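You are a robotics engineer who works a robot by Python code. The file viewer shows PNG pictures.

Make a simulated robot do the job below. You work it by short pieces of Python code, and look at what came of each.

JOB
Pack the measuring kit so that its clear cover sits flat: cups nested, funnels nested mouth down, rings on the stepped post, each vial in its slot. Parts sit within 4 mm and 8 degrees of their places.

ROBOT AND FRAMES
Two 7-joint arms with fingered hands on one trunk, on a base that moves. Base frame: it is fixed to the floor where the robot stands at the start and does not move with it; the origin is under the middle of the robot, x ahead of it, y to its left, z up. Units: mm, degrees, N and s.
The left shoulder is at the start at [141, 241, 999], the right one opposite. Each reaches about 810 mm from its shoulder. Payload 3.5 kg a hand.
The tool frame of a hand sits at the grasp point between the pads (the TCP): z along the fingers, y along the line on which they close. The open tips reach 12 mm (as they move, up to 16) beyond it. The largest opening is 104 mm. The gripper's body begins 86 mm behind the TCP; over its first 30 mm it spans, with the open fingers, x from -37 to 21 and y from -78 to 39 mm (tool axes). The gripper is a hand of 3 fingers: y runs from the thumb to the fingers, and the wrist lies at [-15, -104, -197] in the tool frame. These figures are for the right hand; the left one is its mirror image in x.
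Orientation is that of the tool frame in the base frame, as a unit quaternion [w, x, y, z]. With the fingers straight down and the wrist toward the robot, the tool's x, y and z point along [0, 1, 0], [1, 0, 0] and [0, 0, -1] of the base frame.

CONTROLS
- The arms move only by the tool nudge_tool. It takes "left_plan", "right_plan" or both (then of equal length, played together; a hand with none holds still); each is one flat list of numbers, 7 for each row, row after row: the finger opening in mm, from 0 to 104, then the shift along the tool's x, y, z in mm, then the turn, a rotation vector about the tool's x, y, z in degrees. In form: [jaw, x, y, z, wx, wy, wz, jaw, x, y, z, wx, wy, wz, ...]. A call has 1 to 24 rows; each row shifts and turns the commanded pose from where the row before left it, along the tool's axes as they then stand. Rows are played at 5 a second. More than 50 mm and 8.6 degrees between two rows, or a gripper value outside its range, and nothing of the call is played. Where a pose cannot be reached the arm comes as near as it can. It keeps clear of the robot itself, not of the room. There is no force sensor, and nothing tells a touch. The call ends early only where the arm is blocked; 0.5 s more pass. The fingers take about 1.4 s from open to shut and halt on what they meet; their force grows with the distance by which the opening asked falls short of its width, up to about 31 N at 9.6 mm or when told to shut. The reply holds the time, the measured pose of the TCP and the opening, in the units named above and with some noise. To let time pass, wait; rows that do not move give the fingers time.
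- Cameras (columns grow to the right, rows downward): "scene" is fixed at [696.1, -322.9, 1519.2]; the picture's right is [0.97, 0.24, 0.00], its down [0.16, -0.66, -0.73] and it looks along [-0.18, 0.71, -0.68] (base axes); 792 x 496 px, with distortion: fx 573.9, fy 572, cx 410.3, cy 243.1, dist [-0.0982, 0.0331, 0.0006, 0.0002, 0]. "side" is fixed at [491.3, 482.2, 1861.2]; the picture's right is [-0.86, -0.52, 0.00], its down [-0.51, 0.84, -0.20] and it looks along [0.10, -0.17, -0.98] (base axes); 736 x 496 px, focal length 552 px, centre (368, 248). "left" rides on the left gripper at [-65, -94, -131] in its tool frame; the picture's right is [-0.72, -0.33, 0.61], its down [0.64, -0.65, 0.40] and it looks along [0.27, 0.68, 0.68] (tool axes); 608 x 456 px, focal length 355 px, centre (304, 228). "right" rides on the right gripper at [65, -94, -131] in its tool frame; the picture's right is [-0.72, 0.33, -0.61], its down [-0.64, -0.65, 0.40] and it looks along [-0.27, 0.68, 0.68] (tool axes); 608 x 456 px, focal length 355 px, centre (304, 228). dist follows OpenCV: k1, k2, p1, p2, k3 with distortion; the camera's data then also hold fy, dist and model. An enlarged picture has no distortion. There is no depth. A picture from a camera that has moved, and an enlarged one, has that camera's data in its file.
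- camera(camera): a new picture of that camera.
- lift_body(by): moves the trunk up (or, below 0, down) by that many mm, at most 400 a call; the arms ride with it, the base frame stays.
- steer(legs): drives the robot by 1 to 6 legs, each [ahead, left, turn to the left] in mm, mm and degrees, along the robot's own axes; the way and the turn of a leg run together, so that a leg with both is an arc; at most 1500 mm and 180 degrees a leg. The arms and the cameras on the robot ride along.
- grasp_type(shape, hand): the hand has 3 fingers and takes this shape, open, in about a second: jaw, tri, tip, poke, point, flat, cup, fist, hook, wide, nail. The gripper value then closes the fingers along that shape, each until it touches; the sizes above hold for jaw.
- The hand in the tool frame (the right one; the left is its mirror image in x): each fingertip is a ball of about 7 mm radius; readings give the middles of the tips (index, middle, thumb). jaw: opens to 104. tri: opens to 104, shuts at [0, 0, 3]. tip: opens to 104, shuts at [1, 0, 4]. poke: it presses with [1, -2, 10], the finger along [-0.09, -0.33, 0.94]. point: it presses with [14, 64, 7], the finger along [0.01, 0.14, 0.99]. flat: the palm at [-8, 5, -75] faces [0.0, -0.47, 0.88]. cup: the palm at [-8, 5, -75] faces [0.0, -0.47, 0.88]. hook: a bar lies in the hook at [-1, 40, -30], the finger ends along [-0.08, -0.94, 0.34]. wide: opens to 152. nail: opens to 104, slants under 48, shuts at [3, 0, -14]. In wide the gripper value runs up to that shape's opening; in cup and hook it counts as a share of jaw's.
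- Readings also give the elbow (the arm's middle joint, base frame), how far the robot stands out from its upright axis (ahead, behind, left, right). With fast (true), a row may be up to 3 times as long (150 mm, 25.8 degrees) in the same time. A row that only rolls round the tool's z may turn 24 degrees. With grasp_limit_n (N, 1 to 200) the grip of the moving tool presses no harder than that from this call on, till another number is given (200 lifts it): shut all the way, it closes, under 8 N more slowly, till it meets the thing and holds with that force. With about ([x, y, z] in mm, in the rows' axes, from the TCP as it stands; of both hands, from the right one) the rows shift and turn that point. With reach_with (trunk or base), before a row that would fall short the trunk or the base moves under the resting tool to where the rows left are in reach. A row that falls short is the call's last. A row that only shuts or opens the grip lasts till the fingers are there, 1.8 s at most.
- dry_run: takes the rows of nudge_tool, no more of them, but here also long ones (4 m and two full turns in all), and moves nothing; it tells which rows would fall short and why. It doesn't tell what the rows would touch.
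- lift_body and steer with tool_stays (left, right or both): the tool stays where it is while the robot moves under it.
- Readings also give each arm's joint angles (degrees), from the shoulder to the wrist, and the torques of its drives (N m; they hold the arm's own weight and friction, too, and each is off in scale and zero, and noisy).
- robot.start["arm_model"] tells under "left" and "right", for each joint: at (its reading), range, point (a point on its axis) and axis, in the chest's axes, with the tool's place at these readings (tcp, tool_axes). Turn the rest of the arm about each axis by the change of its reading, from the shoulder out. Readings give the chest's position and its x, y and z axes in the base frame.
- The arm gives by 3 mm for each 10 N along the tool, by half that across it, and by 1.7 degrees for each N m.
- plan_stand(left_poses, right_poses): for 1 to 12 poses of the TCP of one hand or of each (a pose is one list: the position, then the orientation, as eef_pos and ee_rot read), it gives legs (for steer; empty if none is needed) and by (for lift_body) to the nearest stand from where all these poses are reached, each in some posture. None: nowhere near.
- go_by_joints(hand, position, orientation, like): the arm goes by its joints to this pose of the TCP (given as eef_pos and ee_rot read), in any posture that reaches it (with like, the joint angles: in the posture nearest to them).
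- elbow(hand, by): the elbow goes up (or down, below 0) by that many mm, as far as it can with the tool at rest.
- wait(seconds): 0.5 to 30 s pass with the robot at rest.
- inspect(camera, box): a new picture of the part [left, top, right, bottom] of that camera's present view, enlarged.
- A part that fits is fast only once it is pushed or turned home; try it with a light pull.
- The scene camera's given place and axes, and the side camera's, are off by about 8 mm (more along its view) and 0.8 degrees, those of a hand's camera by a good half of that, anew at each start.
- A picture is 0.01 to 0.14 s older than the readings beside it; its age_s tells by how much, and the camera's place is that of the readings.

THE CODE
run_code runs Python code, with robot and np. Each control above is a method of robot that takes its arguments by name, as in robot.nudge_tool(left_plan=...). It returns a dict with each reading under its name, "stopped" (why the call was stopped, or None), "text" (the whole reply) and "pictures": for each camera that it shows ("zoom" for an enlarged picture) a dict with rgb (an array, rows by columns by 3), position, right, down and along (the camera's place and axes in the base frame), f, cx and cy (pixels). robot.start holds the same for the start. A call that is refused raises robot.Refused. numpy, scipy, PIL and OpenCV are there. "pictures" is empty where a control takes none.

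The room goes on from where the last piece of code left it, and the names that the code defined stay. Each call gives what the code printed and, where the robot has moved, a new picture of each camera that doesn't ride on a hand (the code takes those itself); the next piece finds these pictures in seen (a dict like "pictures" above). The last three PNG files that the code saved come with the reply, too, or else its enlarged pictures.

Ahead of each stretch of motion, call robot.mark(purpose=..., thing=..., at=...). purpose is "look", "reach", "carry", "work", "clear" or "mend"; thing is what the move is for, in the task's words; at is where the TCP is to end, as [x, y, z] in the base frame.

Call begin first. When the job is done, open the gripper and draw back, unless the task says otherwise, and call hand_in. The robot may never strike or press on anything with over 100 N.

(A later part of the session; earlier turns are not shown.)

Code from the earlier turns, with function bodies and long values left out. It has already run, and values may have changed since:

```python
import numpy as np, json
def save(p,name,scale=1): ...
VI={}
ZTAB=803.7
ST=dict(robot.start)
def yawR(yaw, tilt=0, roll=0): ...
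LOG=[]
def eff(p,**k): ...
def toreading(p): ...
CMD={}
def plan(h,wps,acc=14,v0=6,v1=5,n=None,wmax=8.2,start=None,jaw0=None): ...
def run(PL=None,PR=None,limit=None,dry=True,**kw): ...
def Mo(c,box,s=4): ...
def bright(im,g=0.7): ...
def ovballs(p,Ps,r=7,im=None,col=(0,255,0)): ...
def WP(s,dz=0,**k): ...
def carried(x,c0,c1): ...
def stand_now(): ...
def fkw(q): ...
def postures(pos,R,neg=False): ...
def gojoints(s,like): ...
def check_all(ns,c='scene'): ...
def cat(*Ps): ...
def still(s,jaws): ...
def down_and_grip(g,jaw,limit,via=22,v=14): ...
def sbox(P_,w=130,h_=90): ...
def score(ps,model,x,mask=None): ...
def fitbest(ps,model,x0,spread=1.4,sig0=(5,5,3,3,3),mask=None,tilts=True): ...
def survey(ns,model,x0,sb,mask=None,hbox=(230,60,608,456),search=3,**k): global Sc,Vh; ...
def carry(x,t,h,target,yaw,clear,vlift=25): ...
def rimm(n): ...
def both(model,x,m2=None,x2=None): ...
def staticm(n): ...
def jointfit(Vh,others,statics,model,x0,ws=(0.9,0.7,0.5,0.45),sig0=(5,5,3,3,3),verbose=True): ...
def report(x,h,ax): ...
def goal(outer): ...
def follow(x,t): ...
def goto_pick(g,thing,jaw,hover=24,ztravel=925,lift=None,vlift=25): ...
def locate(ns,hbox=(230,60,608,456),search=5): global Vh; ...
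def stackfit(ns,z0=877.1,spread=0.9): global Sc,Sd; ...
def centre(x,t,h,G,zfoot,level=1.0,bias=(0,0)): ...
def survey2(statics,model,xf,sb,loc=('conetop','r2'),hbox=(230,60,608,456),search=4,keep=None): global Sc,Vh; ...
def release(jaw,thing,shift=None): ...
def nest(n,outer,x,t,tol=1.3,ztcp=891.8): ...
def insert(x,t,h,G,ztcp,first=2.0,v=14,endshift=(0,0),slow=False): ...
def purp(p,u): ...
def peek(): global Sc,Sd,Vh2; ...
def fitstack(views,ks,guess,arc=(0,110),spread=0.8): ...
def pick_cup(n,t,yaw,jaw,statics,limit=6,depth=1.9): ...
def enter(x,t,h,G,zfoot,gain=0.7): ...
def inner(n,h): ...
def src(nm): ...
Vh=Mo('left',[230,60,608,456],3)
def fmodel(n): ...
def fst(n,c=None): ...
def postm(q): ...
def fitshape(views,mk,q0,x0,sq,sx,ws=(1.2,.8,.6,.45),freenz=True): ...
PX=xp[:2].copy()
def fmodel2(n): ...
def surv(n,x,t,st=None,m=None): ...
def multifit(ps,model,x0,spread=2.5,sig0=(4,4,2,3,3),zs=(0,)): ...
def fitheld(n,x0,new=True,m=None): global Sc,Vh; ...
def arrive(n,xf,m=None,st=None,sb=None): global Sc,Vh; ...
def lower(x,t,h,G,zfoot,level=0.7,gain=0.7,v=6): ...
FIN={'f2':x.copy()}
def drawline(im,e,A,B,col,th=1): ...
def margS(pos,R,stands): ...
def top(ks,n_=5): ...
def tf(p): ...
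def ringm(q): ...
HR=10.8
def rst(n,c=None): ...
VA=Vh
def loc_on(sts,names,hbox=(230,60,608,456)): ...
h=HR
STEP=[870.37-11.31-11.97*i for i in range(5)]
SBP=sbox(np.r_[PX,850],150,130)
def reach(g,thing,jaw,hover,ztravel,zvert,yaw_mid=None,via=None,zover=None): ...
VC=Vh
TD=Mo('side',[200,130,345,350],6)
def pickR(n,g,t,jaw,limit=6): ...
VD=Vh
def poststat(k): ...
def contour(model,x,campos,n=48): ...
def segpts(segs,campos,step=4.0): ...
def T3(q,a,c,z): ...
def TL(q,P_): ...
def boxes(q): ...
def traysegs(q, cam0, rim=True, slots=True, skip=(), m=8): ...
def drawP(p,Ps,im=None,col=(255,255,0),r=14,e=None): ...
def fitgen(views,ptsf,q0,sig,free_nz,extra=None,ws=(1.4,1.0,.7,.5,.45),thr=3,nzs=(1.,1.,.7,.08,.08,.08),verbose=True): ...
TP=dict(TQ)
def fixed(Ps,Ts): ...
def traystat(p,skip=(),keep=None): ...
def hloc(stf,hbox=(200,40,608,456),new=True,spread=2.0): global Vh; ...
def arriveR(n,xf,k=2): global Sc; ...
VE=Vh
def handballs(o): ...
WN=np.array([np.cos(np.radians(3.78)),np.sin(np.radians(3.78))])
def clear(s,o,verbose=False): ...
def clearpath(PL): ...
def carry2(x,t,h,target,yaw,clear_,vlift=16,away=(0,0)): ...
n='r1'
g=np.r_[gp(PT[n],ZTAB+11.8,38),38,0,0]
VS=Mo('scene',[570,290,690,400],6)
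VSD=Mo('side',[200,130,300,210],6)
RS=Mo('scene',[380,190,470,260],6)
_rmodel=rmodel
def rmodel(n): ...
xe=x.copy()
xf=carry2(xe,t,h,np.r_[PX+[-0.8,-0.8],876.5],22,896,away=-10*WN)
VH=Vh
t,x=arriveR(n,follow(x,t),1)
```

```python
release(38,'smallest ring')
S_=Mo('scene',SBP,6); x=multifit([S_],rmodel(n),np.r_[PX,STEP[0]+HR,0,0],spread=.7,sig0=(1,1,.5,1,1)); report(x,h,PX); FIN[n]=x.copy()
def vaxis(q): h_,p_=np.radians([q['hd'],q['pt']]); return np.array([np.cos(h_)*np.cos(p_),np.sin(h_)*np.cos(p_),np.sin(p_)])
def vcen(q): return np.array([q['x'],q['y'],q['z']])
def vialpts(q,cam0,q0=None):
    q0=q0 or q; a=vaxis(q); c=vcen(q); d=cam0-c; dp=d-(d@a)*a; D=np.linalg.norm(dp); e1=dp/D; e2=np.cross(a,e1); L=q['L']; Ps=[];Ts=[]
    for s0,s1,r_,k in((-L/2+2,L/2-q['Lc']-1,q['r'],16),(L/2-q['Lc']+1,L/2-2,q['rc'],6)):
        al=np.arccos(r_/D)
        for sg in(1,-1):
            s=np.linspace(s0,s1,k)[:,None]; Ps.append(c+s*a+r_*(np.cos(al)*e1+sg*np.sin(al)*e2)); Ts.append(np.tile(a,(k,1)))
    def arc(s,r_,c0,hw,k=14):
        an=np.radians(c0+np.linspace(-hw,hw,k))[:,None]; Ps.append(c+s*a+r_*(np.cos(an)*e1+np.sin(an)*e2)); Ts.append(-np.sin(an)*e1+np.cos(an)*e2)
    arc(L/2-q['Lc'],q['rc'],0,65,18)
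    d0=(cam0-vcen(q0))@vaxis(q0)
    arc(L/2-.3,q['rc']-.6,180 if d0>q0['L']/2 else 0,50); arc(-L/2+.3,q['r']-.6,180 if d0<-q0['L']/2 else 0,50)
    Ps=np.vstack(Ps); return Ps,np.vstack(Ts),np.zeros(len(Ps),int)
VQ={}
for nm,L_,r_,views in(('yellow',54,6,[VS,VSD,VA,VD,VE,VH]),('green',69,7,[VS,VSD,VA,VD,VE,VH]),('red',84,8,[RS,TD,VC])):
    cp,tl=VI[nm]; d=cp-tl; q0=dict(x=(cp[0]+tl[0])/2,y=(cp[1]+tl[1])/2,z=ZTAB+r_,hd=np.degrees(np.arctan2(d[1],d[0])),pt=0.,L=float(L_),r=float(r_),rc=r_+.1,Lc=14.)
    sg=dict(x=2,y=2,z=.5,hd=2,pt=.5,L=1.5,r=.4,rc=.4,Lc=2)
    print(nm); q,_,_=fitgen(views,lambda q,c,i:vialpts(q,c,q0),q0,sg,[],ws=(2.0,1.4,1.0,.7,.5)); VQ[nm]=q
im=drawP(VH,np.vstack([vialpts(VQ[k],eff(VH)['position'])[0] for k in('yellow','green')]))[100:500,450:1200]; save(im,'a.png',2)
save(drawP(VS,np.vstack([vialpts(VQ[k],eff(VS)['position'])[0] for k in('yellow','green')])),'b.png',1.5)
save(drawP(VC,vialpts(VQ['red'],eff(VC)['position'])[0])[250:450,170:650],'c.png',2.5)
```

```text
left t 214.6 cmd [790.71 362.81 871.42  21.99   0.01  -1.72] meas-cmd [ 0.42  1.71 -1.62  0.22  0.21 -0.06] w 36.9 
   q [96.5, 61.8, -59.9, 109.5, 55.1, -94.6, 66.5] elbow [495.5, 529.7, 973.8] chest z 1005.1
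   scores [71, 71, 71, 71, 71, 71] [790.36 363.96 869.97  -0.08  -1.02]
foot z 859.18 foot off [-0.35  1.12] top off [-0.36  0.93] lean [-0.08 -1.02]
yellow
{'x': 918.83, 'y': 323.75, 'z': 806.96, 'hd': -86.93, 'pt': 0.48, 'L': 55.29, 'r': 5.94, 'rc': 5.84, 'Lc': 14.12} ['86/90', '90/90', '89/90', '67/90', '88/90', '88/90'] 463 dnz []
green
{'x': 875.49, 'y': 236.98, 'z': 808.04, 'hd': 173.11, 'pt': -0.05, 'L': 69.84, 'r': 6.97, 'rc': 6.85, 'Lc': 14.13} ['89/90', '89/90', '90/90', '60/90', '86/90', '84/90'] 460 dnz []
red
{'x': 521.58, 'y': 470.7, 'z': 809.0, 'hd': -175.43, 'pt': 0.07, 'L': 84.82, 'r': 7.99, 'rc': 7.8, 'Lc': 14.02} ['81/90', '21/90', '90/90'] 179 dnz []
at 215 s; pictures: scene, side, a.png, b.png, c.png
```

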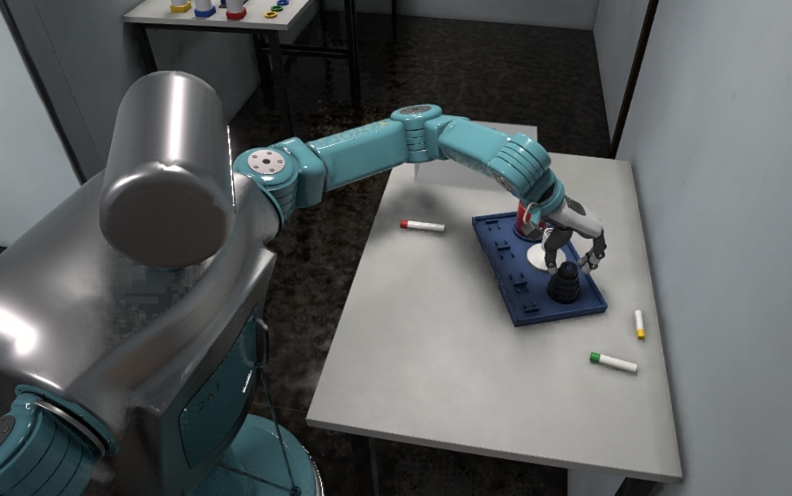

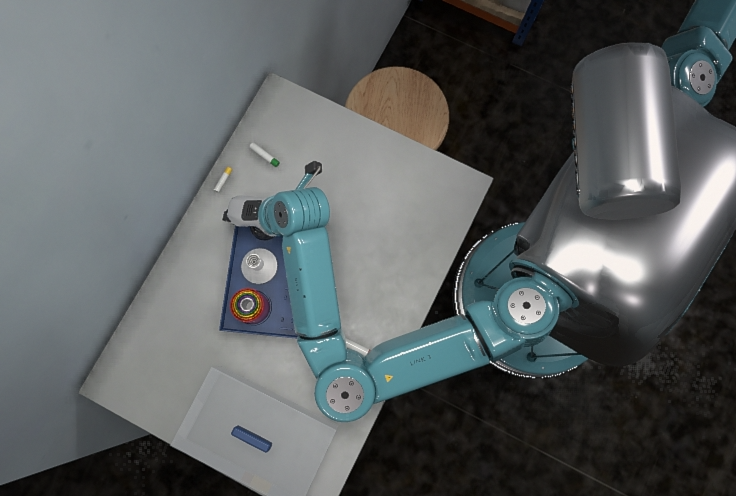

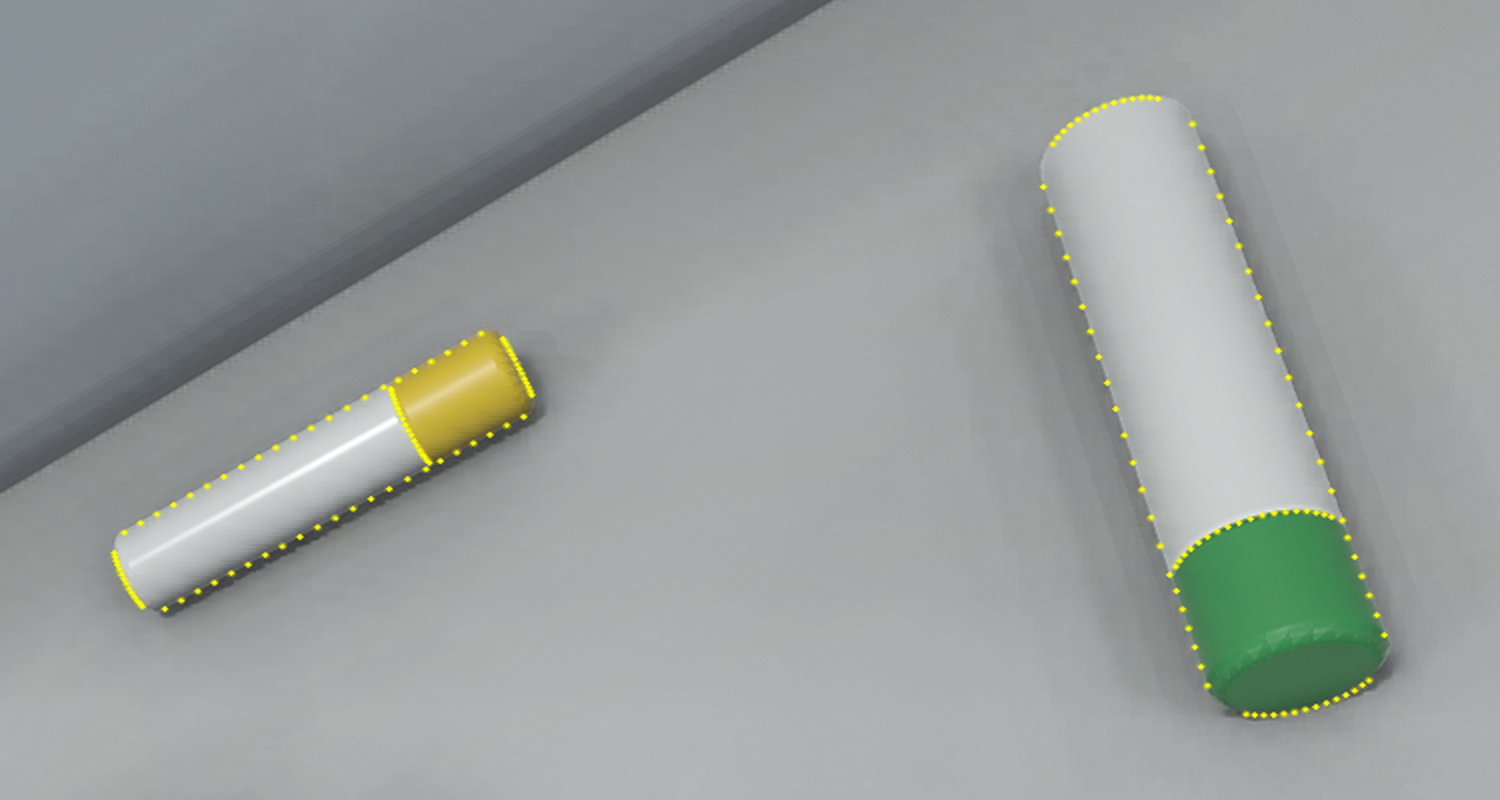

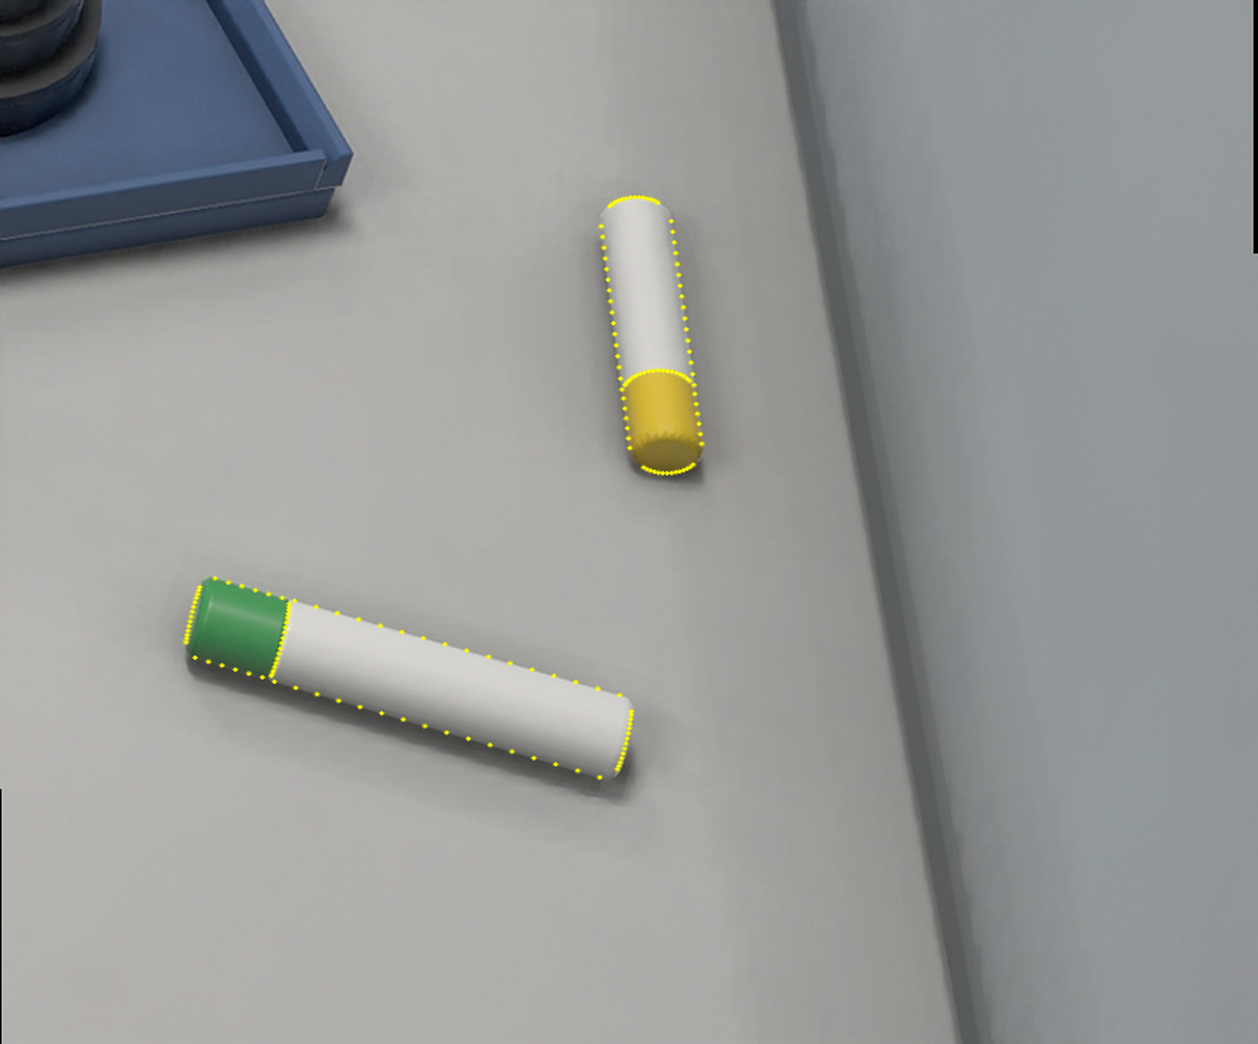

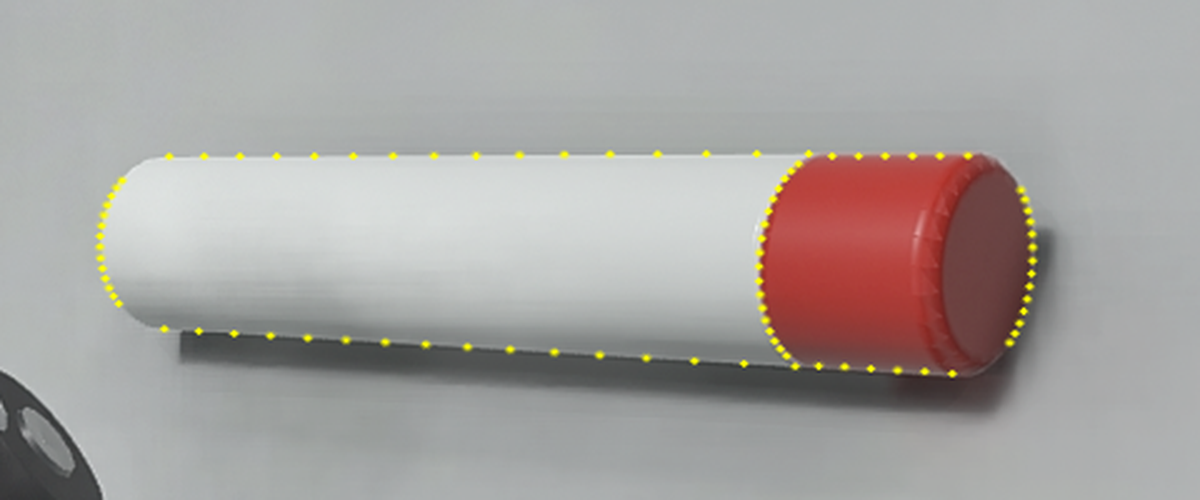

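```python
SL={'yellow':(TP['bA']+TP['bB'])/2,'red':(TP['bB']+TP['bC'])/2,'green':(TP['bC']+TP['bD'])/2}
YT=TP['th']-90
def slotc(nm): return T3(TP,SL[nm],TP['sl'],TP['zf']+VQ[nm]['r']*0.92)
stand=(150.4,64.3,-5)
for nm in SL:
    for tl in(0,8,12,16,20,25):
        R_=yawR(YT,tl); r_=VQ[nm]['r']; p_=slotc(nm)+[0,0,2.5]-R_@[0,0,11-r_*.92]; s=np.r_[p_,YT,tl,0]
        a_,b_=clear(s,2*r_-2),clear(s,2*r_+8); k={'yellow':'post','red':'funnel','green':'cups'}[nm]
        print(nm,tl,a_[k],b_[k],'margin',[round(margS(p_,R_,[st_])[0][0]) for st_ in(stand,(110,64,-5),(90,64,-5))])
v=VQ['yellow']
for o,yw in((80,9),(88,9),(96,9),(88,13)):
    u=np.array([np.cos(np.radians(yw)),np.sin(np.radians(yw))]); de=np.radians(yw-3.07); d=((o/2+7)*np.cos(de)-9.3*np.sin(de)-15)/np.cos(de); p_=vcen(v)[:2]-d*u
    print(o,yw,p_,clear(np.r_[p_,812.5,yw,0,0],o),'thumb a',TL(TP,p_-(o/2+7)*u))
```

```text
yellow 0 (0.8, 19) (-1.7, 19) margin [28, 32, 33]
yellow 8 (6.8, 19) (4.5, 19) margin [20, 31, 32]
yellow 12 (10.3, 19) (8.2, 19) margin [16, 29, 30]
yellow 16 (14.0, 19) (10.5, 15) margin [12, 26, 29]
yellow 20 (16.0, 15) (12.5, 15) margin [9, 23, 27]
yellow 25 (18.3, 15) (15.2, 15) margin [6, 19, 26]
red 0 (3.2, 19) (0.6, 19) margin [21, 34, 35]
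red 8 (8.3, 14) (5.4, 13) margin [12, 25, 32]
red 12 (10.0, 13) (6.8, 13) margin [8, 21, 28]
red 16 (11.1, 13) (8.3, 12) margin [4, 17, 24]
red 20 (12.3, 13) (9.2, 12) margin [1, 14, 20]
red 25 (13.7, 12) (10.6, 12) margin [-3, 10, 17]
green 0 (-13.3, 19) (-15.8, 19) margin [20, 32, 37]
green 8 (-7.9, 19) (-10.4, 19) margin [11, 23, 29]
green 12 (-4.9, 19) (-7.4, 19) margin [6, 18, 24]
green 16 (-1.7, 19) (-4.2, 19) margin [3, 14, 20]
green 20 (1.5, 19) (-0.8, 19) margin [-1, 11, 17]
green 25 (5.8, 19) (3.5, 19) margin [-4, 7, 13]
80 9 [888.26 318.9 ] {'wall': (4.5, 19), 'cups': (160.4, 41), 'funnel': (103.6, 27), 'post': (32.7, 27)} thumb a [-147.01   24.53]
88 9 [884.31 318.28] {'wall': (6.4, 19), 'cups': (159.5, 41), 'funnel': (100.8, 27), 'post': (29.1, 27)} thumb a [-144.79   16.84]
96 9 [880.36 317.65] {'wall': (7.2, 15), 'cups': (158.6, 41), 'funnel': (98.2, 27), 'post': (26.1, 27)} thumb a [-142.57    9.16]
88 13 [885.56 316.07] {'wall': (5.9, 3), 'cups': (165.8, 40), 'funnel': (107.0, 27), 'post': (35.1, 27)} thumb a [-150.78   16.17]
at 215 s; pictures: none, as the robot has not moved
```

```python
CMD['left'][:3]=t[:3]
nm='yellow'; g=np.array([884.3,318.3,ZTAB+11.0,9,0,0])
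robot.mark(purpose='reach',thing='yellow vial',at=list(toreading(g[:3])))
c=CMD['left'].copy(); up=c.copy(); up[2]=900; up[4:]=0; hv=g.copy(); hv[:2]-=4*WN; hv[2]+=26; over=hv.copy(); over[2]=885; over[:2]-=3*WN
PL=plan('left',[WP(up,jaw=88,v=15,r=14),WP(over,v=30,r=25),WP(hv,v=12)],v1=4); print(len(PL[1]),clearpath(PL))
run(PL)
def vstat(q,p): 
    Ps,Ts,_=vialpts(q,eff(p)['position']); return fixed(Ps,Ts)
t,st=hloc(lambda p:[vstat(VQ['yellow'],p),vstat(VQ['green'],p)])
print(ST['left_fingertips'],clear(t,88))
Sc=Mo('scene',sbox(np.r_[890,320,860],150,130),6)
def drawballs(p,s,o,im=None,idx=None):
    B=handballs(o); P_=B[:,:3]@yawR(*s[3:]).T+s[:3]; im=bright(p['rgb']) if im is None else im
    for i,(q_,r_) in enumerate(zip(P_,B[:,3])):
        if idx is None or i in idx: im=ovballs(p,[q_],r_,im)
    return im
save(drawP(Vh,np.vstack([s_[0](0,0)[0] for s_ in st])),'a.png'); save(drawballs(Sc,t,88,idx=[0,3,7,12,15,19,24,27,31]),'b.png',1.4)
```

```text
9 {'wall': (10.5, 8, 19), 'cups': (123.8, 0, 12), 'funnel': (67.8, 0, 12), 'post': (24.0, 3, 24)}
left t 216.8 cmd [880.31 318.04 838.77   9.     0.     0.  ] meas-cmd [ 3.22  0.88 -1.17  0.28 -0.17 -0.15] w 88.0 
   q [96.9, 45.7, -63.0, 84.9, 51.6, -81.7, 47.9] elbow [557.8, 469.4, 958.4] chest z 1006.2
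   located, score 171 tool [882.18 318.29 838.78   9.23  -0.12  -0.12] tool-cmd [ 1.87  0.25  0.01  0.23 -0.12 -0.12]
[[-8.4, 51.2, 4.3], [9.5, 50.7, 4.6], [0.0, -51.6, 2.2]] {'wall': (8.6, 19), 'cups': (170.1, 40), 'funnel': (104.3, 25), 'post': (34.0, 24)}
at 217 s; pictures: scene, side, a.png, b.png
```

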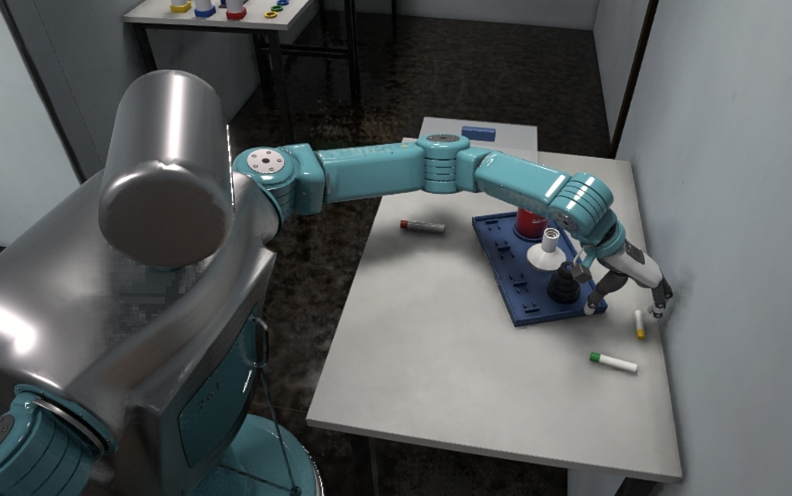

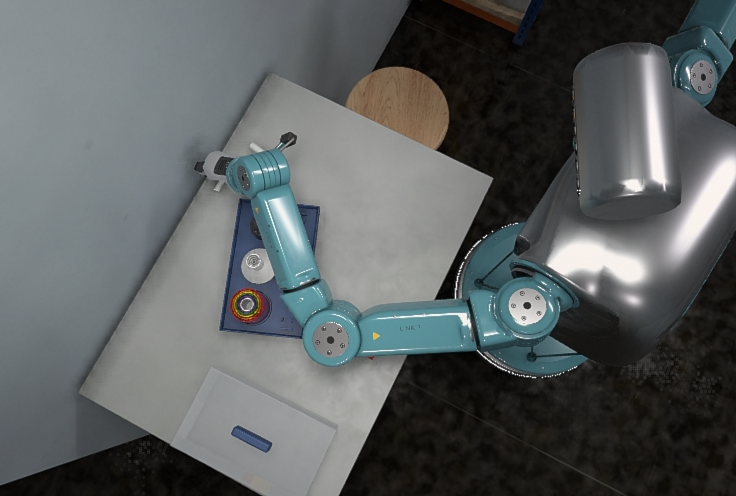

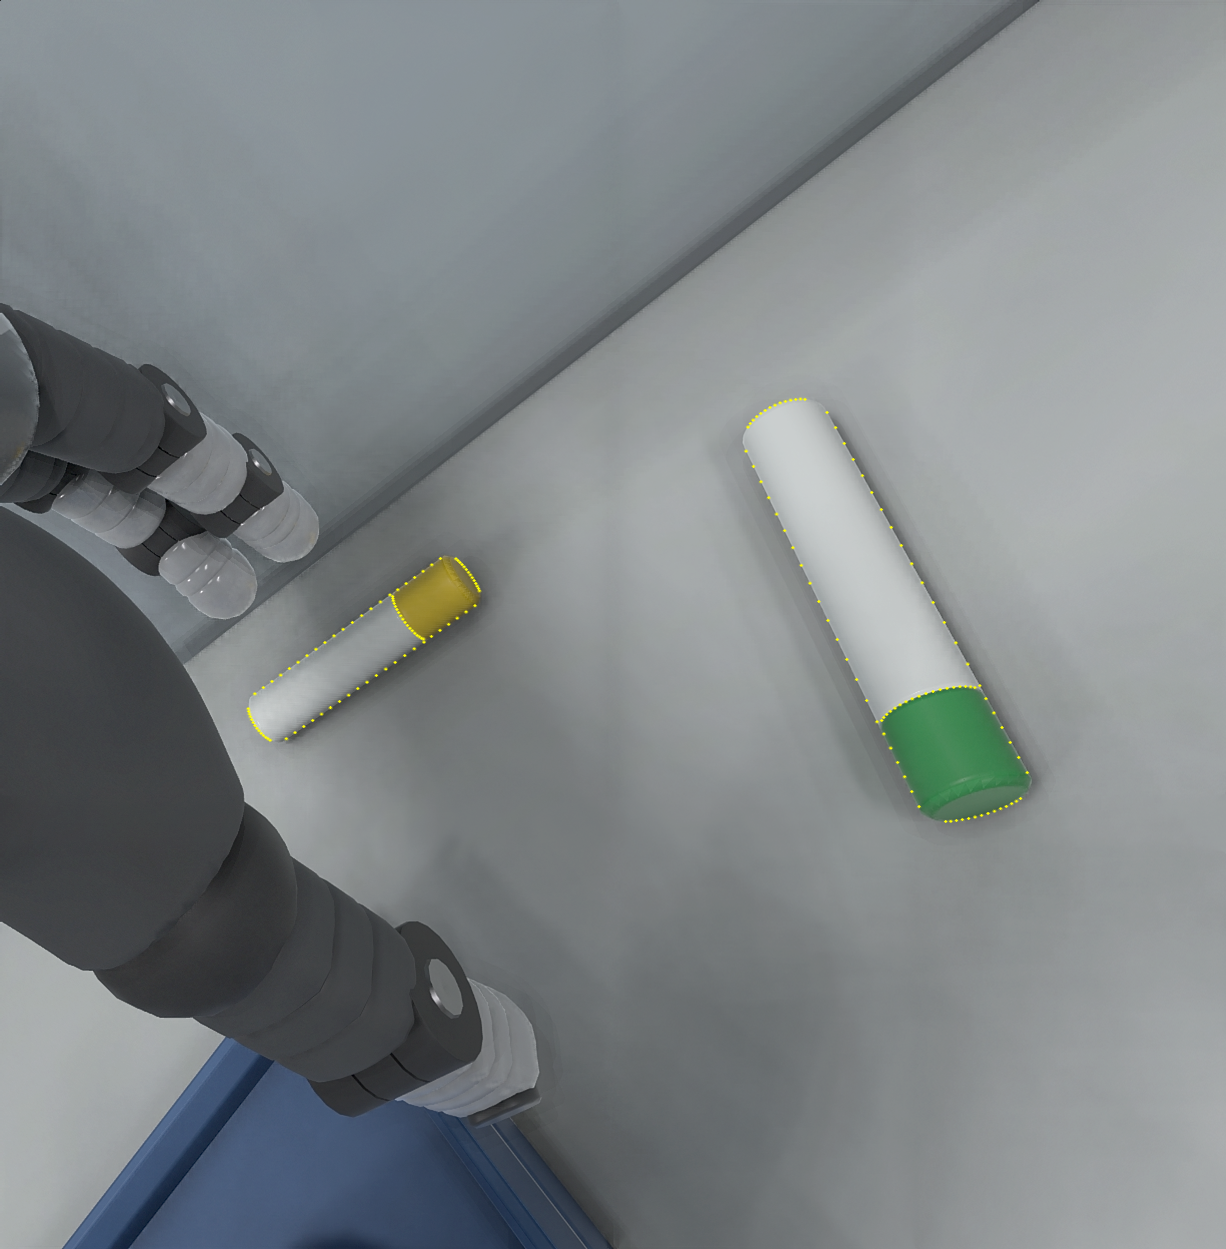

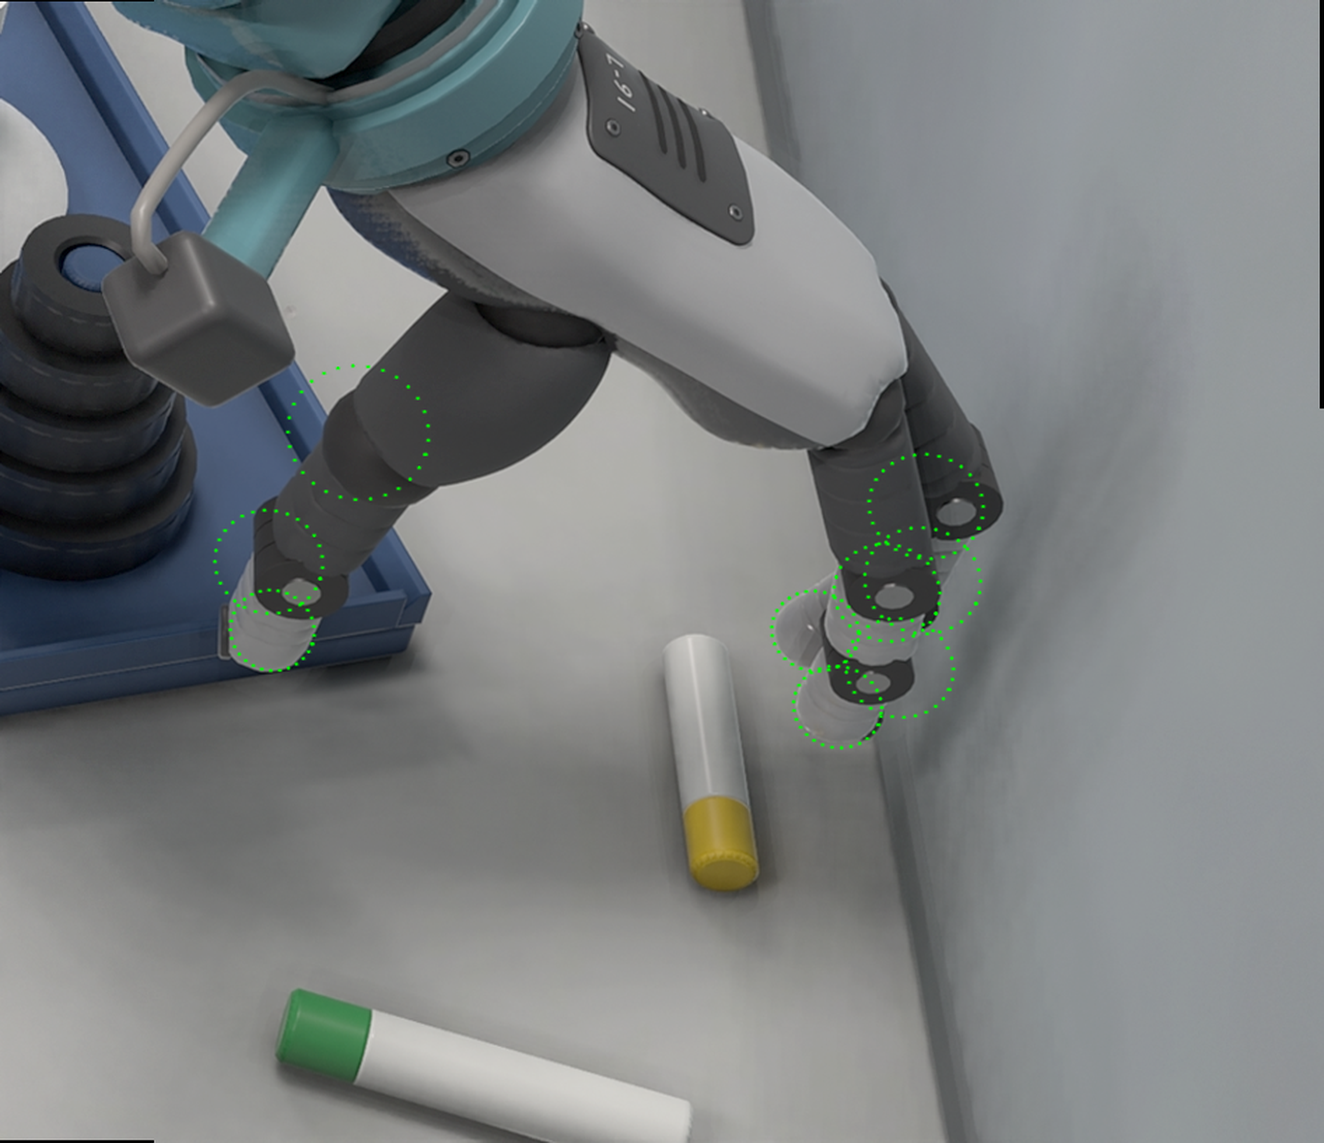

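```python
CMD['left'][:3]=t[:3]; g[:2]-=0.8*WN
run(plan('left',[WP(g,v=7)],v0=4,v1=2))
t,st=hloc(lambda p:[vstat(VQ['yellow'],p),vstat(VQ['green'],p)])
print(ST['left_fingertips'],clear(t,88),ST['left_joint torques'])
Sc=Mo('scene',sbox(np.r_[890,320,835],130,110),6)
save(drawP(Vh,np.vstack([s_[0](0,0)[0] for s_ in st])),'a.png'); save(drawP(Sc,vialpts(VQ[nm],eff(Sc)['position'])[0]),'b.png',1.4)
print('vial in tool',yawR(*t[3:]).T@(vcen(VQ[nm])-t[:3]))
```

```text
left t 218.3 cmd [883.5  318.25 812.77   9.     0.     0.  ] meas-cmd [-0.17  1.47 -2.07  0.28 -0.01 -0.16] w 88.1 
   q [93.8, 46.0, -63.4, 85.2, 49.8, -78.9, 48.9] elbow [552.8, 470.0, 947.7] chest z 1006.3
   located, score 154 tool [883.21 319.13 812.93   9.24   0.    -0.15] tool-cmd [-0.3   0.88  0.16  0.24  0.   -0.15]
[[-8.4, 51.2, 4.3], [9.5, 50.7, 4.6], [0.0, -51.6, 2.2]] {'wall': (7.6, 19), 'cups': (158.5, 41), 'funnel': (99.7, 27), 'post': (28.0, 27)} [11.54, 2.24, 5.5, 1.34, -0.37, 0.41, 0.06]
vial in tool [-1.15 35.91  5.98]
at 218 s; pictures: scene, side, a.png, b.png
```

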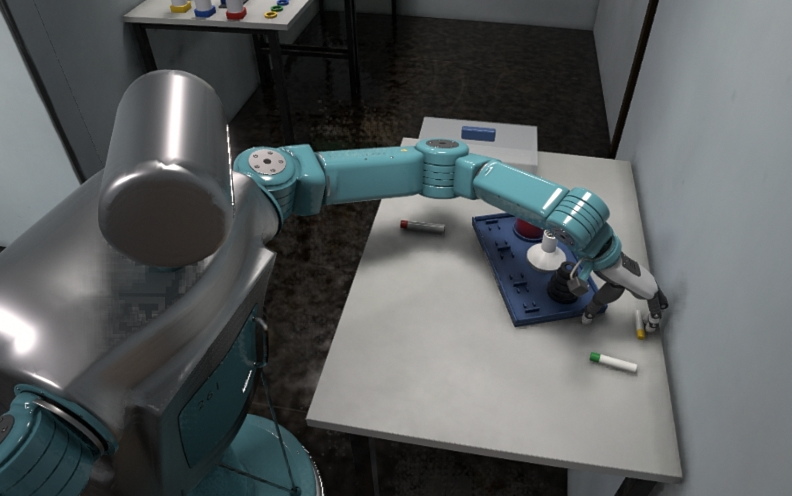

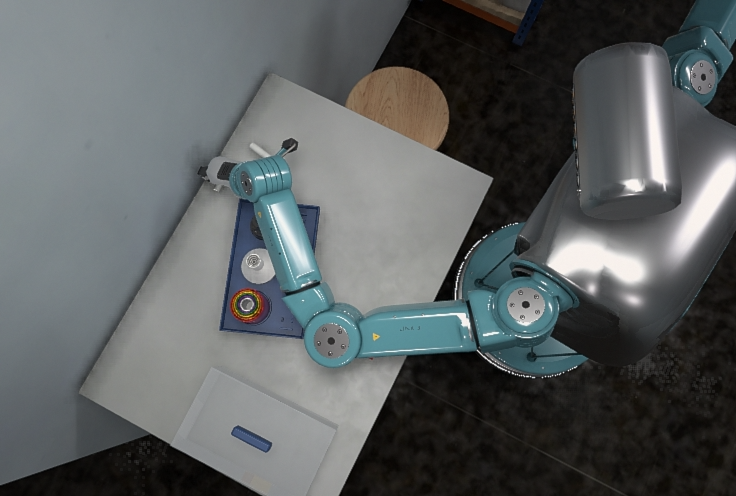

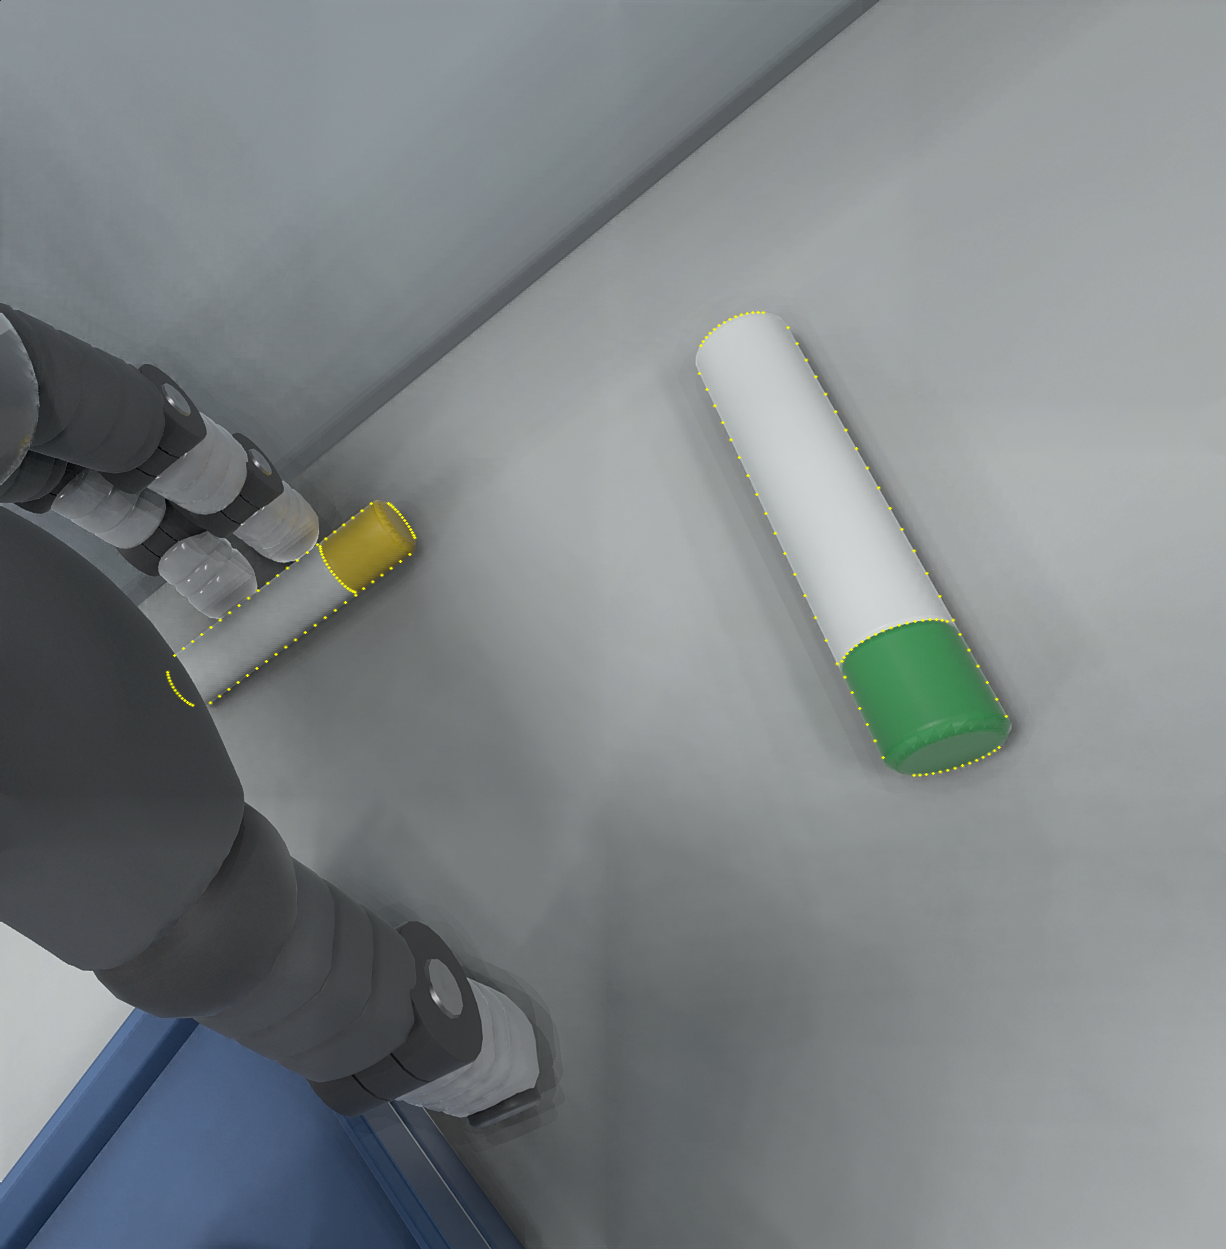

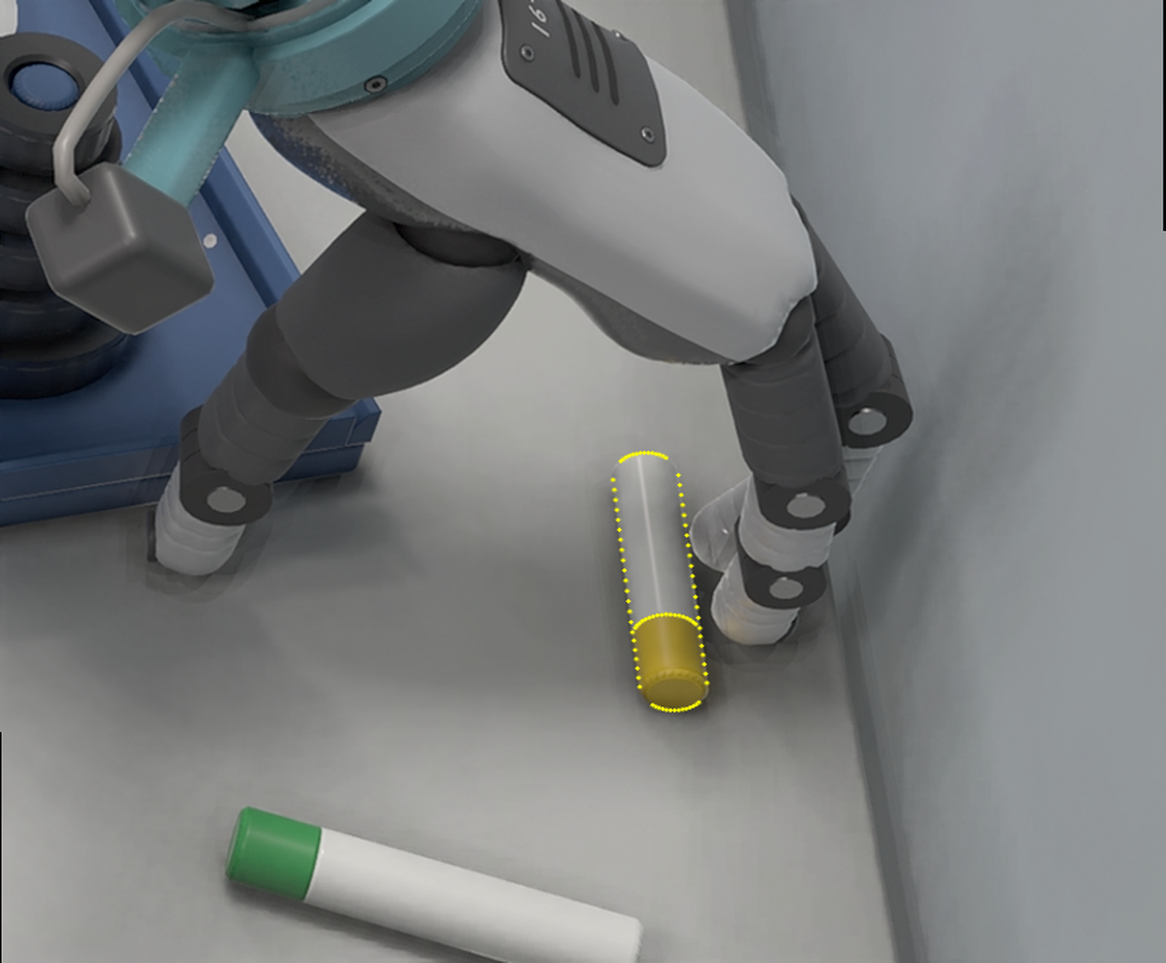

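```python
CMD['left'][:3]=t[:3]
run(still(CMD['left'],[76,62,48,34,22,18]),limit=5,dry=False)
print(ST['left_fingertips'],ST['left_joint torques'])
def vfit(views,q0,spread=0.,sig=None,ws=(2.0,1.4,1.0,.7,.5),starts=None):
    sig=sig or dict(x=3,y=3,z=2,hd=4,pt=3); R_=[]
    for d in (starts or [{}]):
        q1=dict(q0)
        for k,v in d.items(): q1[k]+=v
        q,_,sc=fitgen(views,lambda q,c,i:vialpts(q,c,q1),q1,sig,[],ws=ws,verbose=False); R_.append((sc,q))
    R_.sort(key=lambda a:-a[0]); print('   scores',[round(r[0]) for r in R_[:6]],{k:round(float(R_[0][1][k]),2) for k in('x','y','z','hd','pt')}); return R_[0][1]
def vtool(q,t):
    R_=yawR(*t[3:]); a=R_.T@vaxis(q); a=a*np.sign(a[0]); print('   vial in tool',R_.T@(vcen(q)-t[:3]),'axis off (y,z) deg',np.degrees(np.arcsin(a[1:])))
def vshow(q,crop=None):
    im=drawP(Vh,vialpts(q,eff(Vh)['position'])[0]); save(im if crop is None else im[crop[1]:crop[3],crop[0]:crop[2]],'a.png',1 if crop is None else 1.6); save(drawP(Sc,vialpts(q,eff(Sc)['position'])[0]),'b.png',1.4)
t,st=hloc(lambda p:[vstat(VQ['green'],p)])
Sc=Mo('scene',sbox(np.r_[890,320,835],130,110),6)
R_=yawR(*t[3:]); q0=dict(VQ[nm]); c_=t[:3]+R_@[-1,2.5,6]; q0.update(x=c_[0],y=c_[1],hd=-81)
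q=vfit([Vh,Sc],q0,starts=[dict(x=a,y=b) for a in(-3,0,3) for b in(-2.5,0,2.5)]); vtool(q,t); vshow(q)
```

```text
left t 220.8 cmd [883.21 319.13 812.93   9.     0.     0.  ] meas-cmd [-0.07  0.59 -2.33  0.28 -0.17 -0.15] w 32.9 
   q [93.8, 46.0, -63.4, 85.1, 49.9, -79.0, 48.8] elbow [552.8, 470.0, 947.7] chest z 1006.3
[[-9.1, 22.4, 4.4], [8.7, 24.8, 2.8], [-0.3, -21.5, 2.7]] [12.09, 1.76, 5.59, 1.1, -0.38, 0.4, 0.02]
   located, score 87 tool [882.7  319.09 812.75   9.23  -0.11  -0.17] tool-cmd [-0.51 -0.04 -0.19  0.23 -0.11 -0.17]
   scores [120, 112, 111, 110, 109, 107] {'x': 888.9, 'y': 321.47, 'z': 806.84, 'hd': -79.5, 'pt': 2.22}
   vial in tool [1.37 6.52 5.89] axis off (y,z) deg [-1.26  2.06]
at 221 s; pictures: scene, side, a.png, b.png
```

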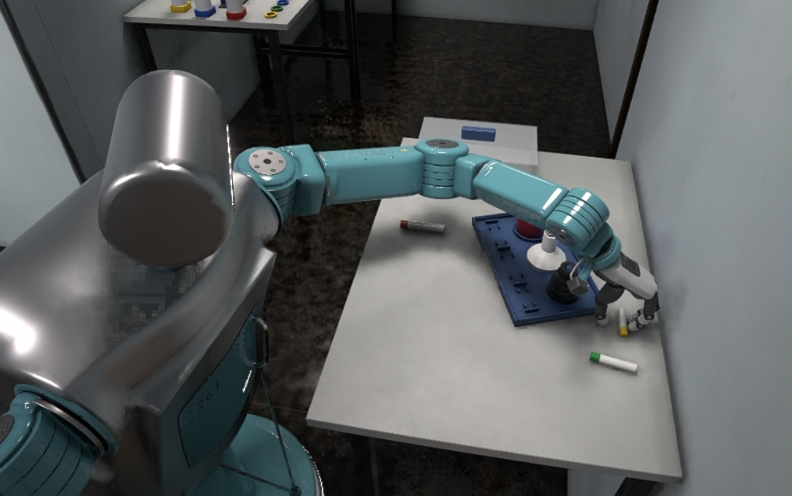

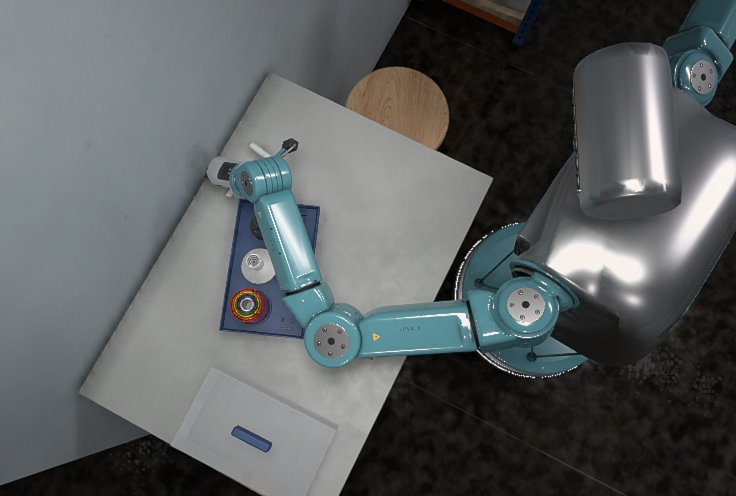

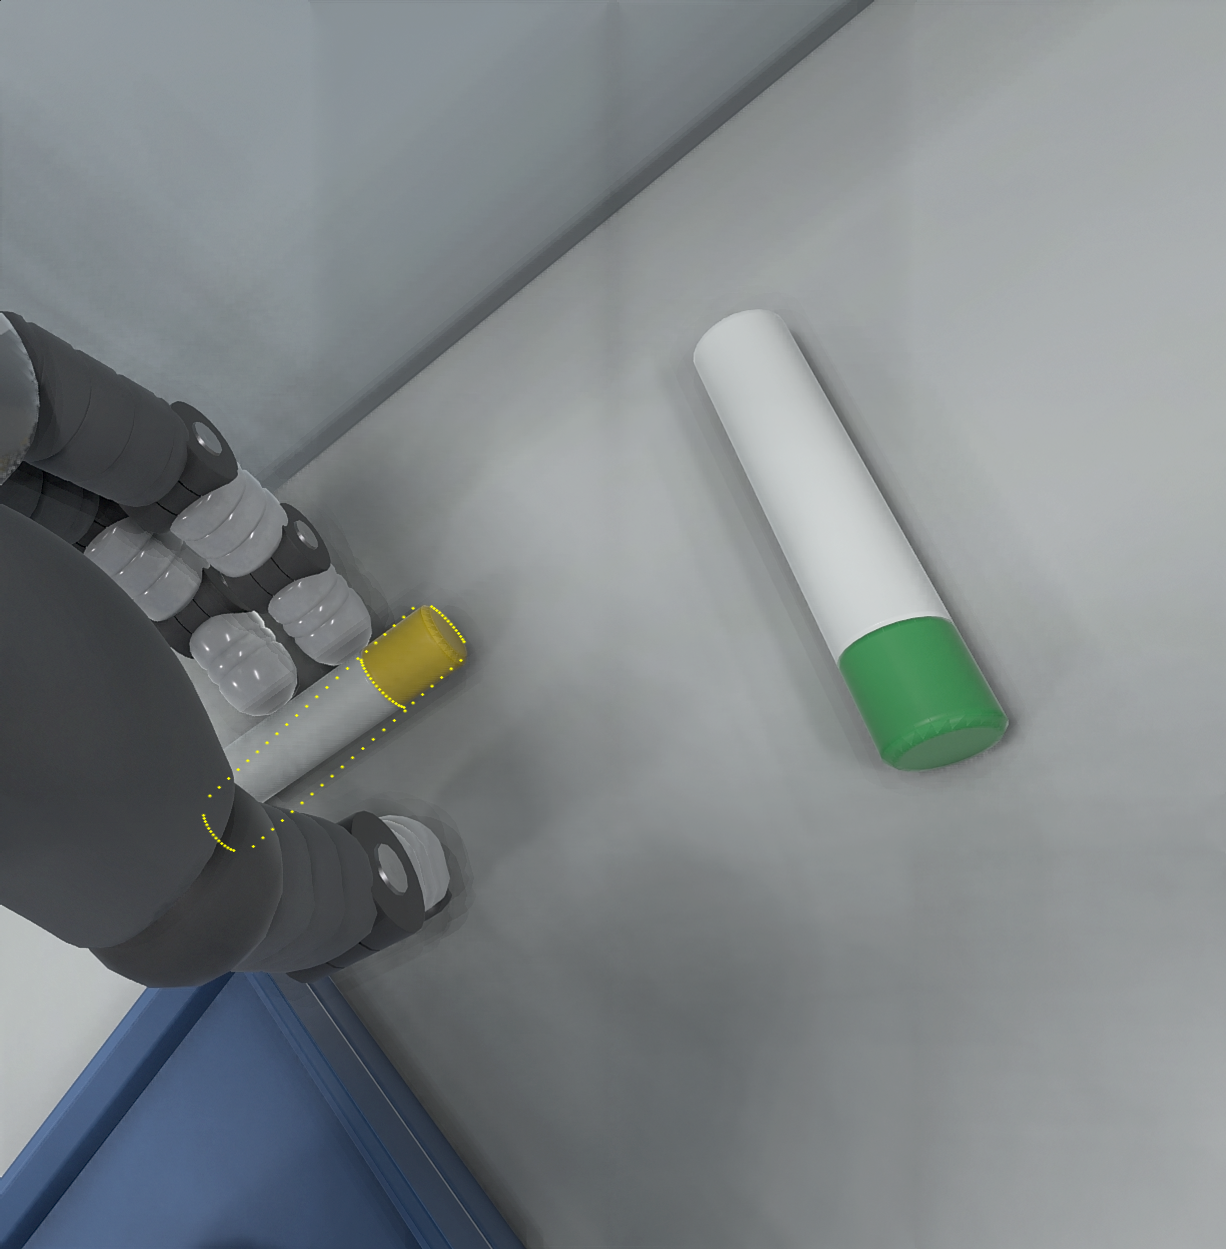

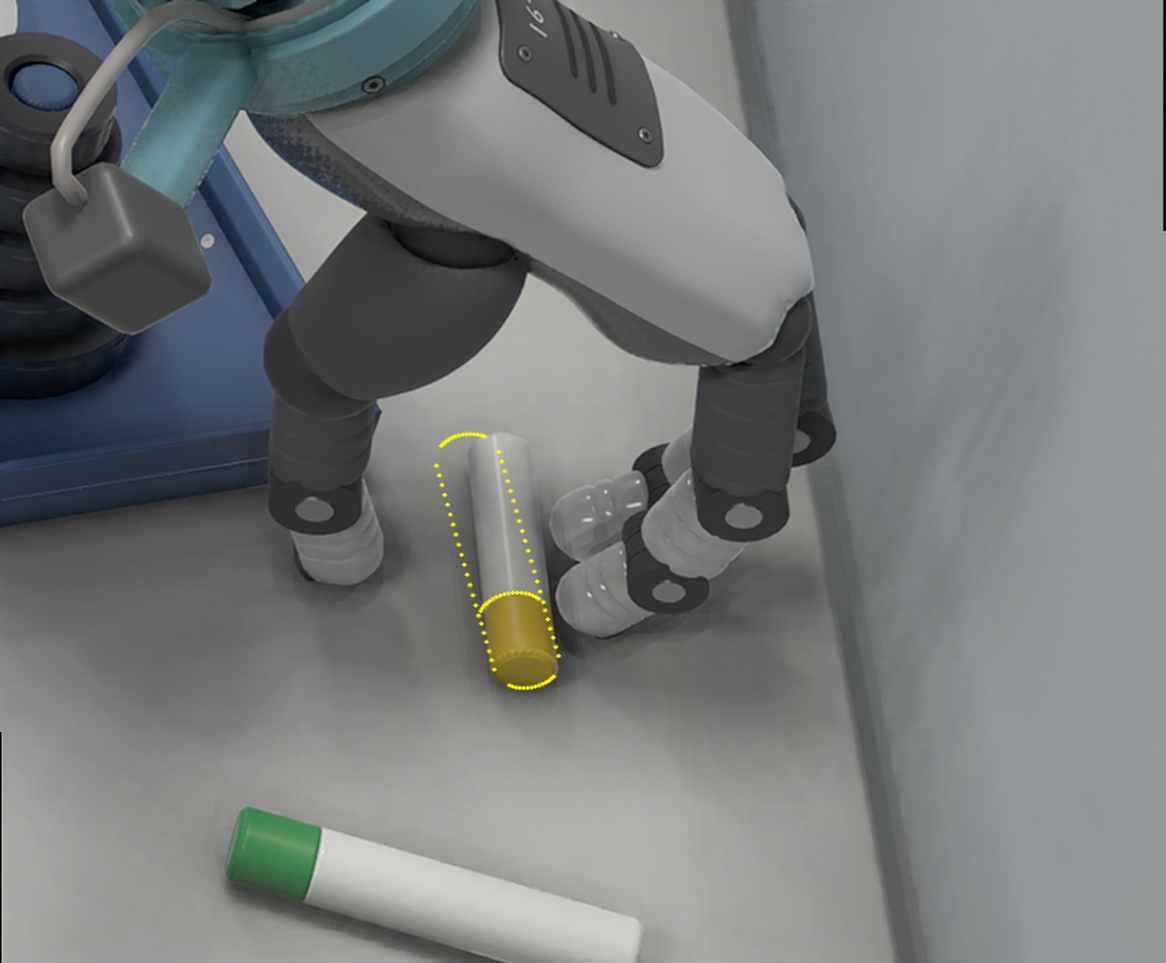

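```python
r=robot.camera(camera='left'); print(r['text'][:900])
print([(l.get('clock'),l.get('left_gripper_width')) for l in LOG[-3:]])
```

```text
taken
[(216.8, 88.0), (218.3, 88.1), (220.8, 32.9)]
at 221 s; pictures: none, as the robot has not moved
```

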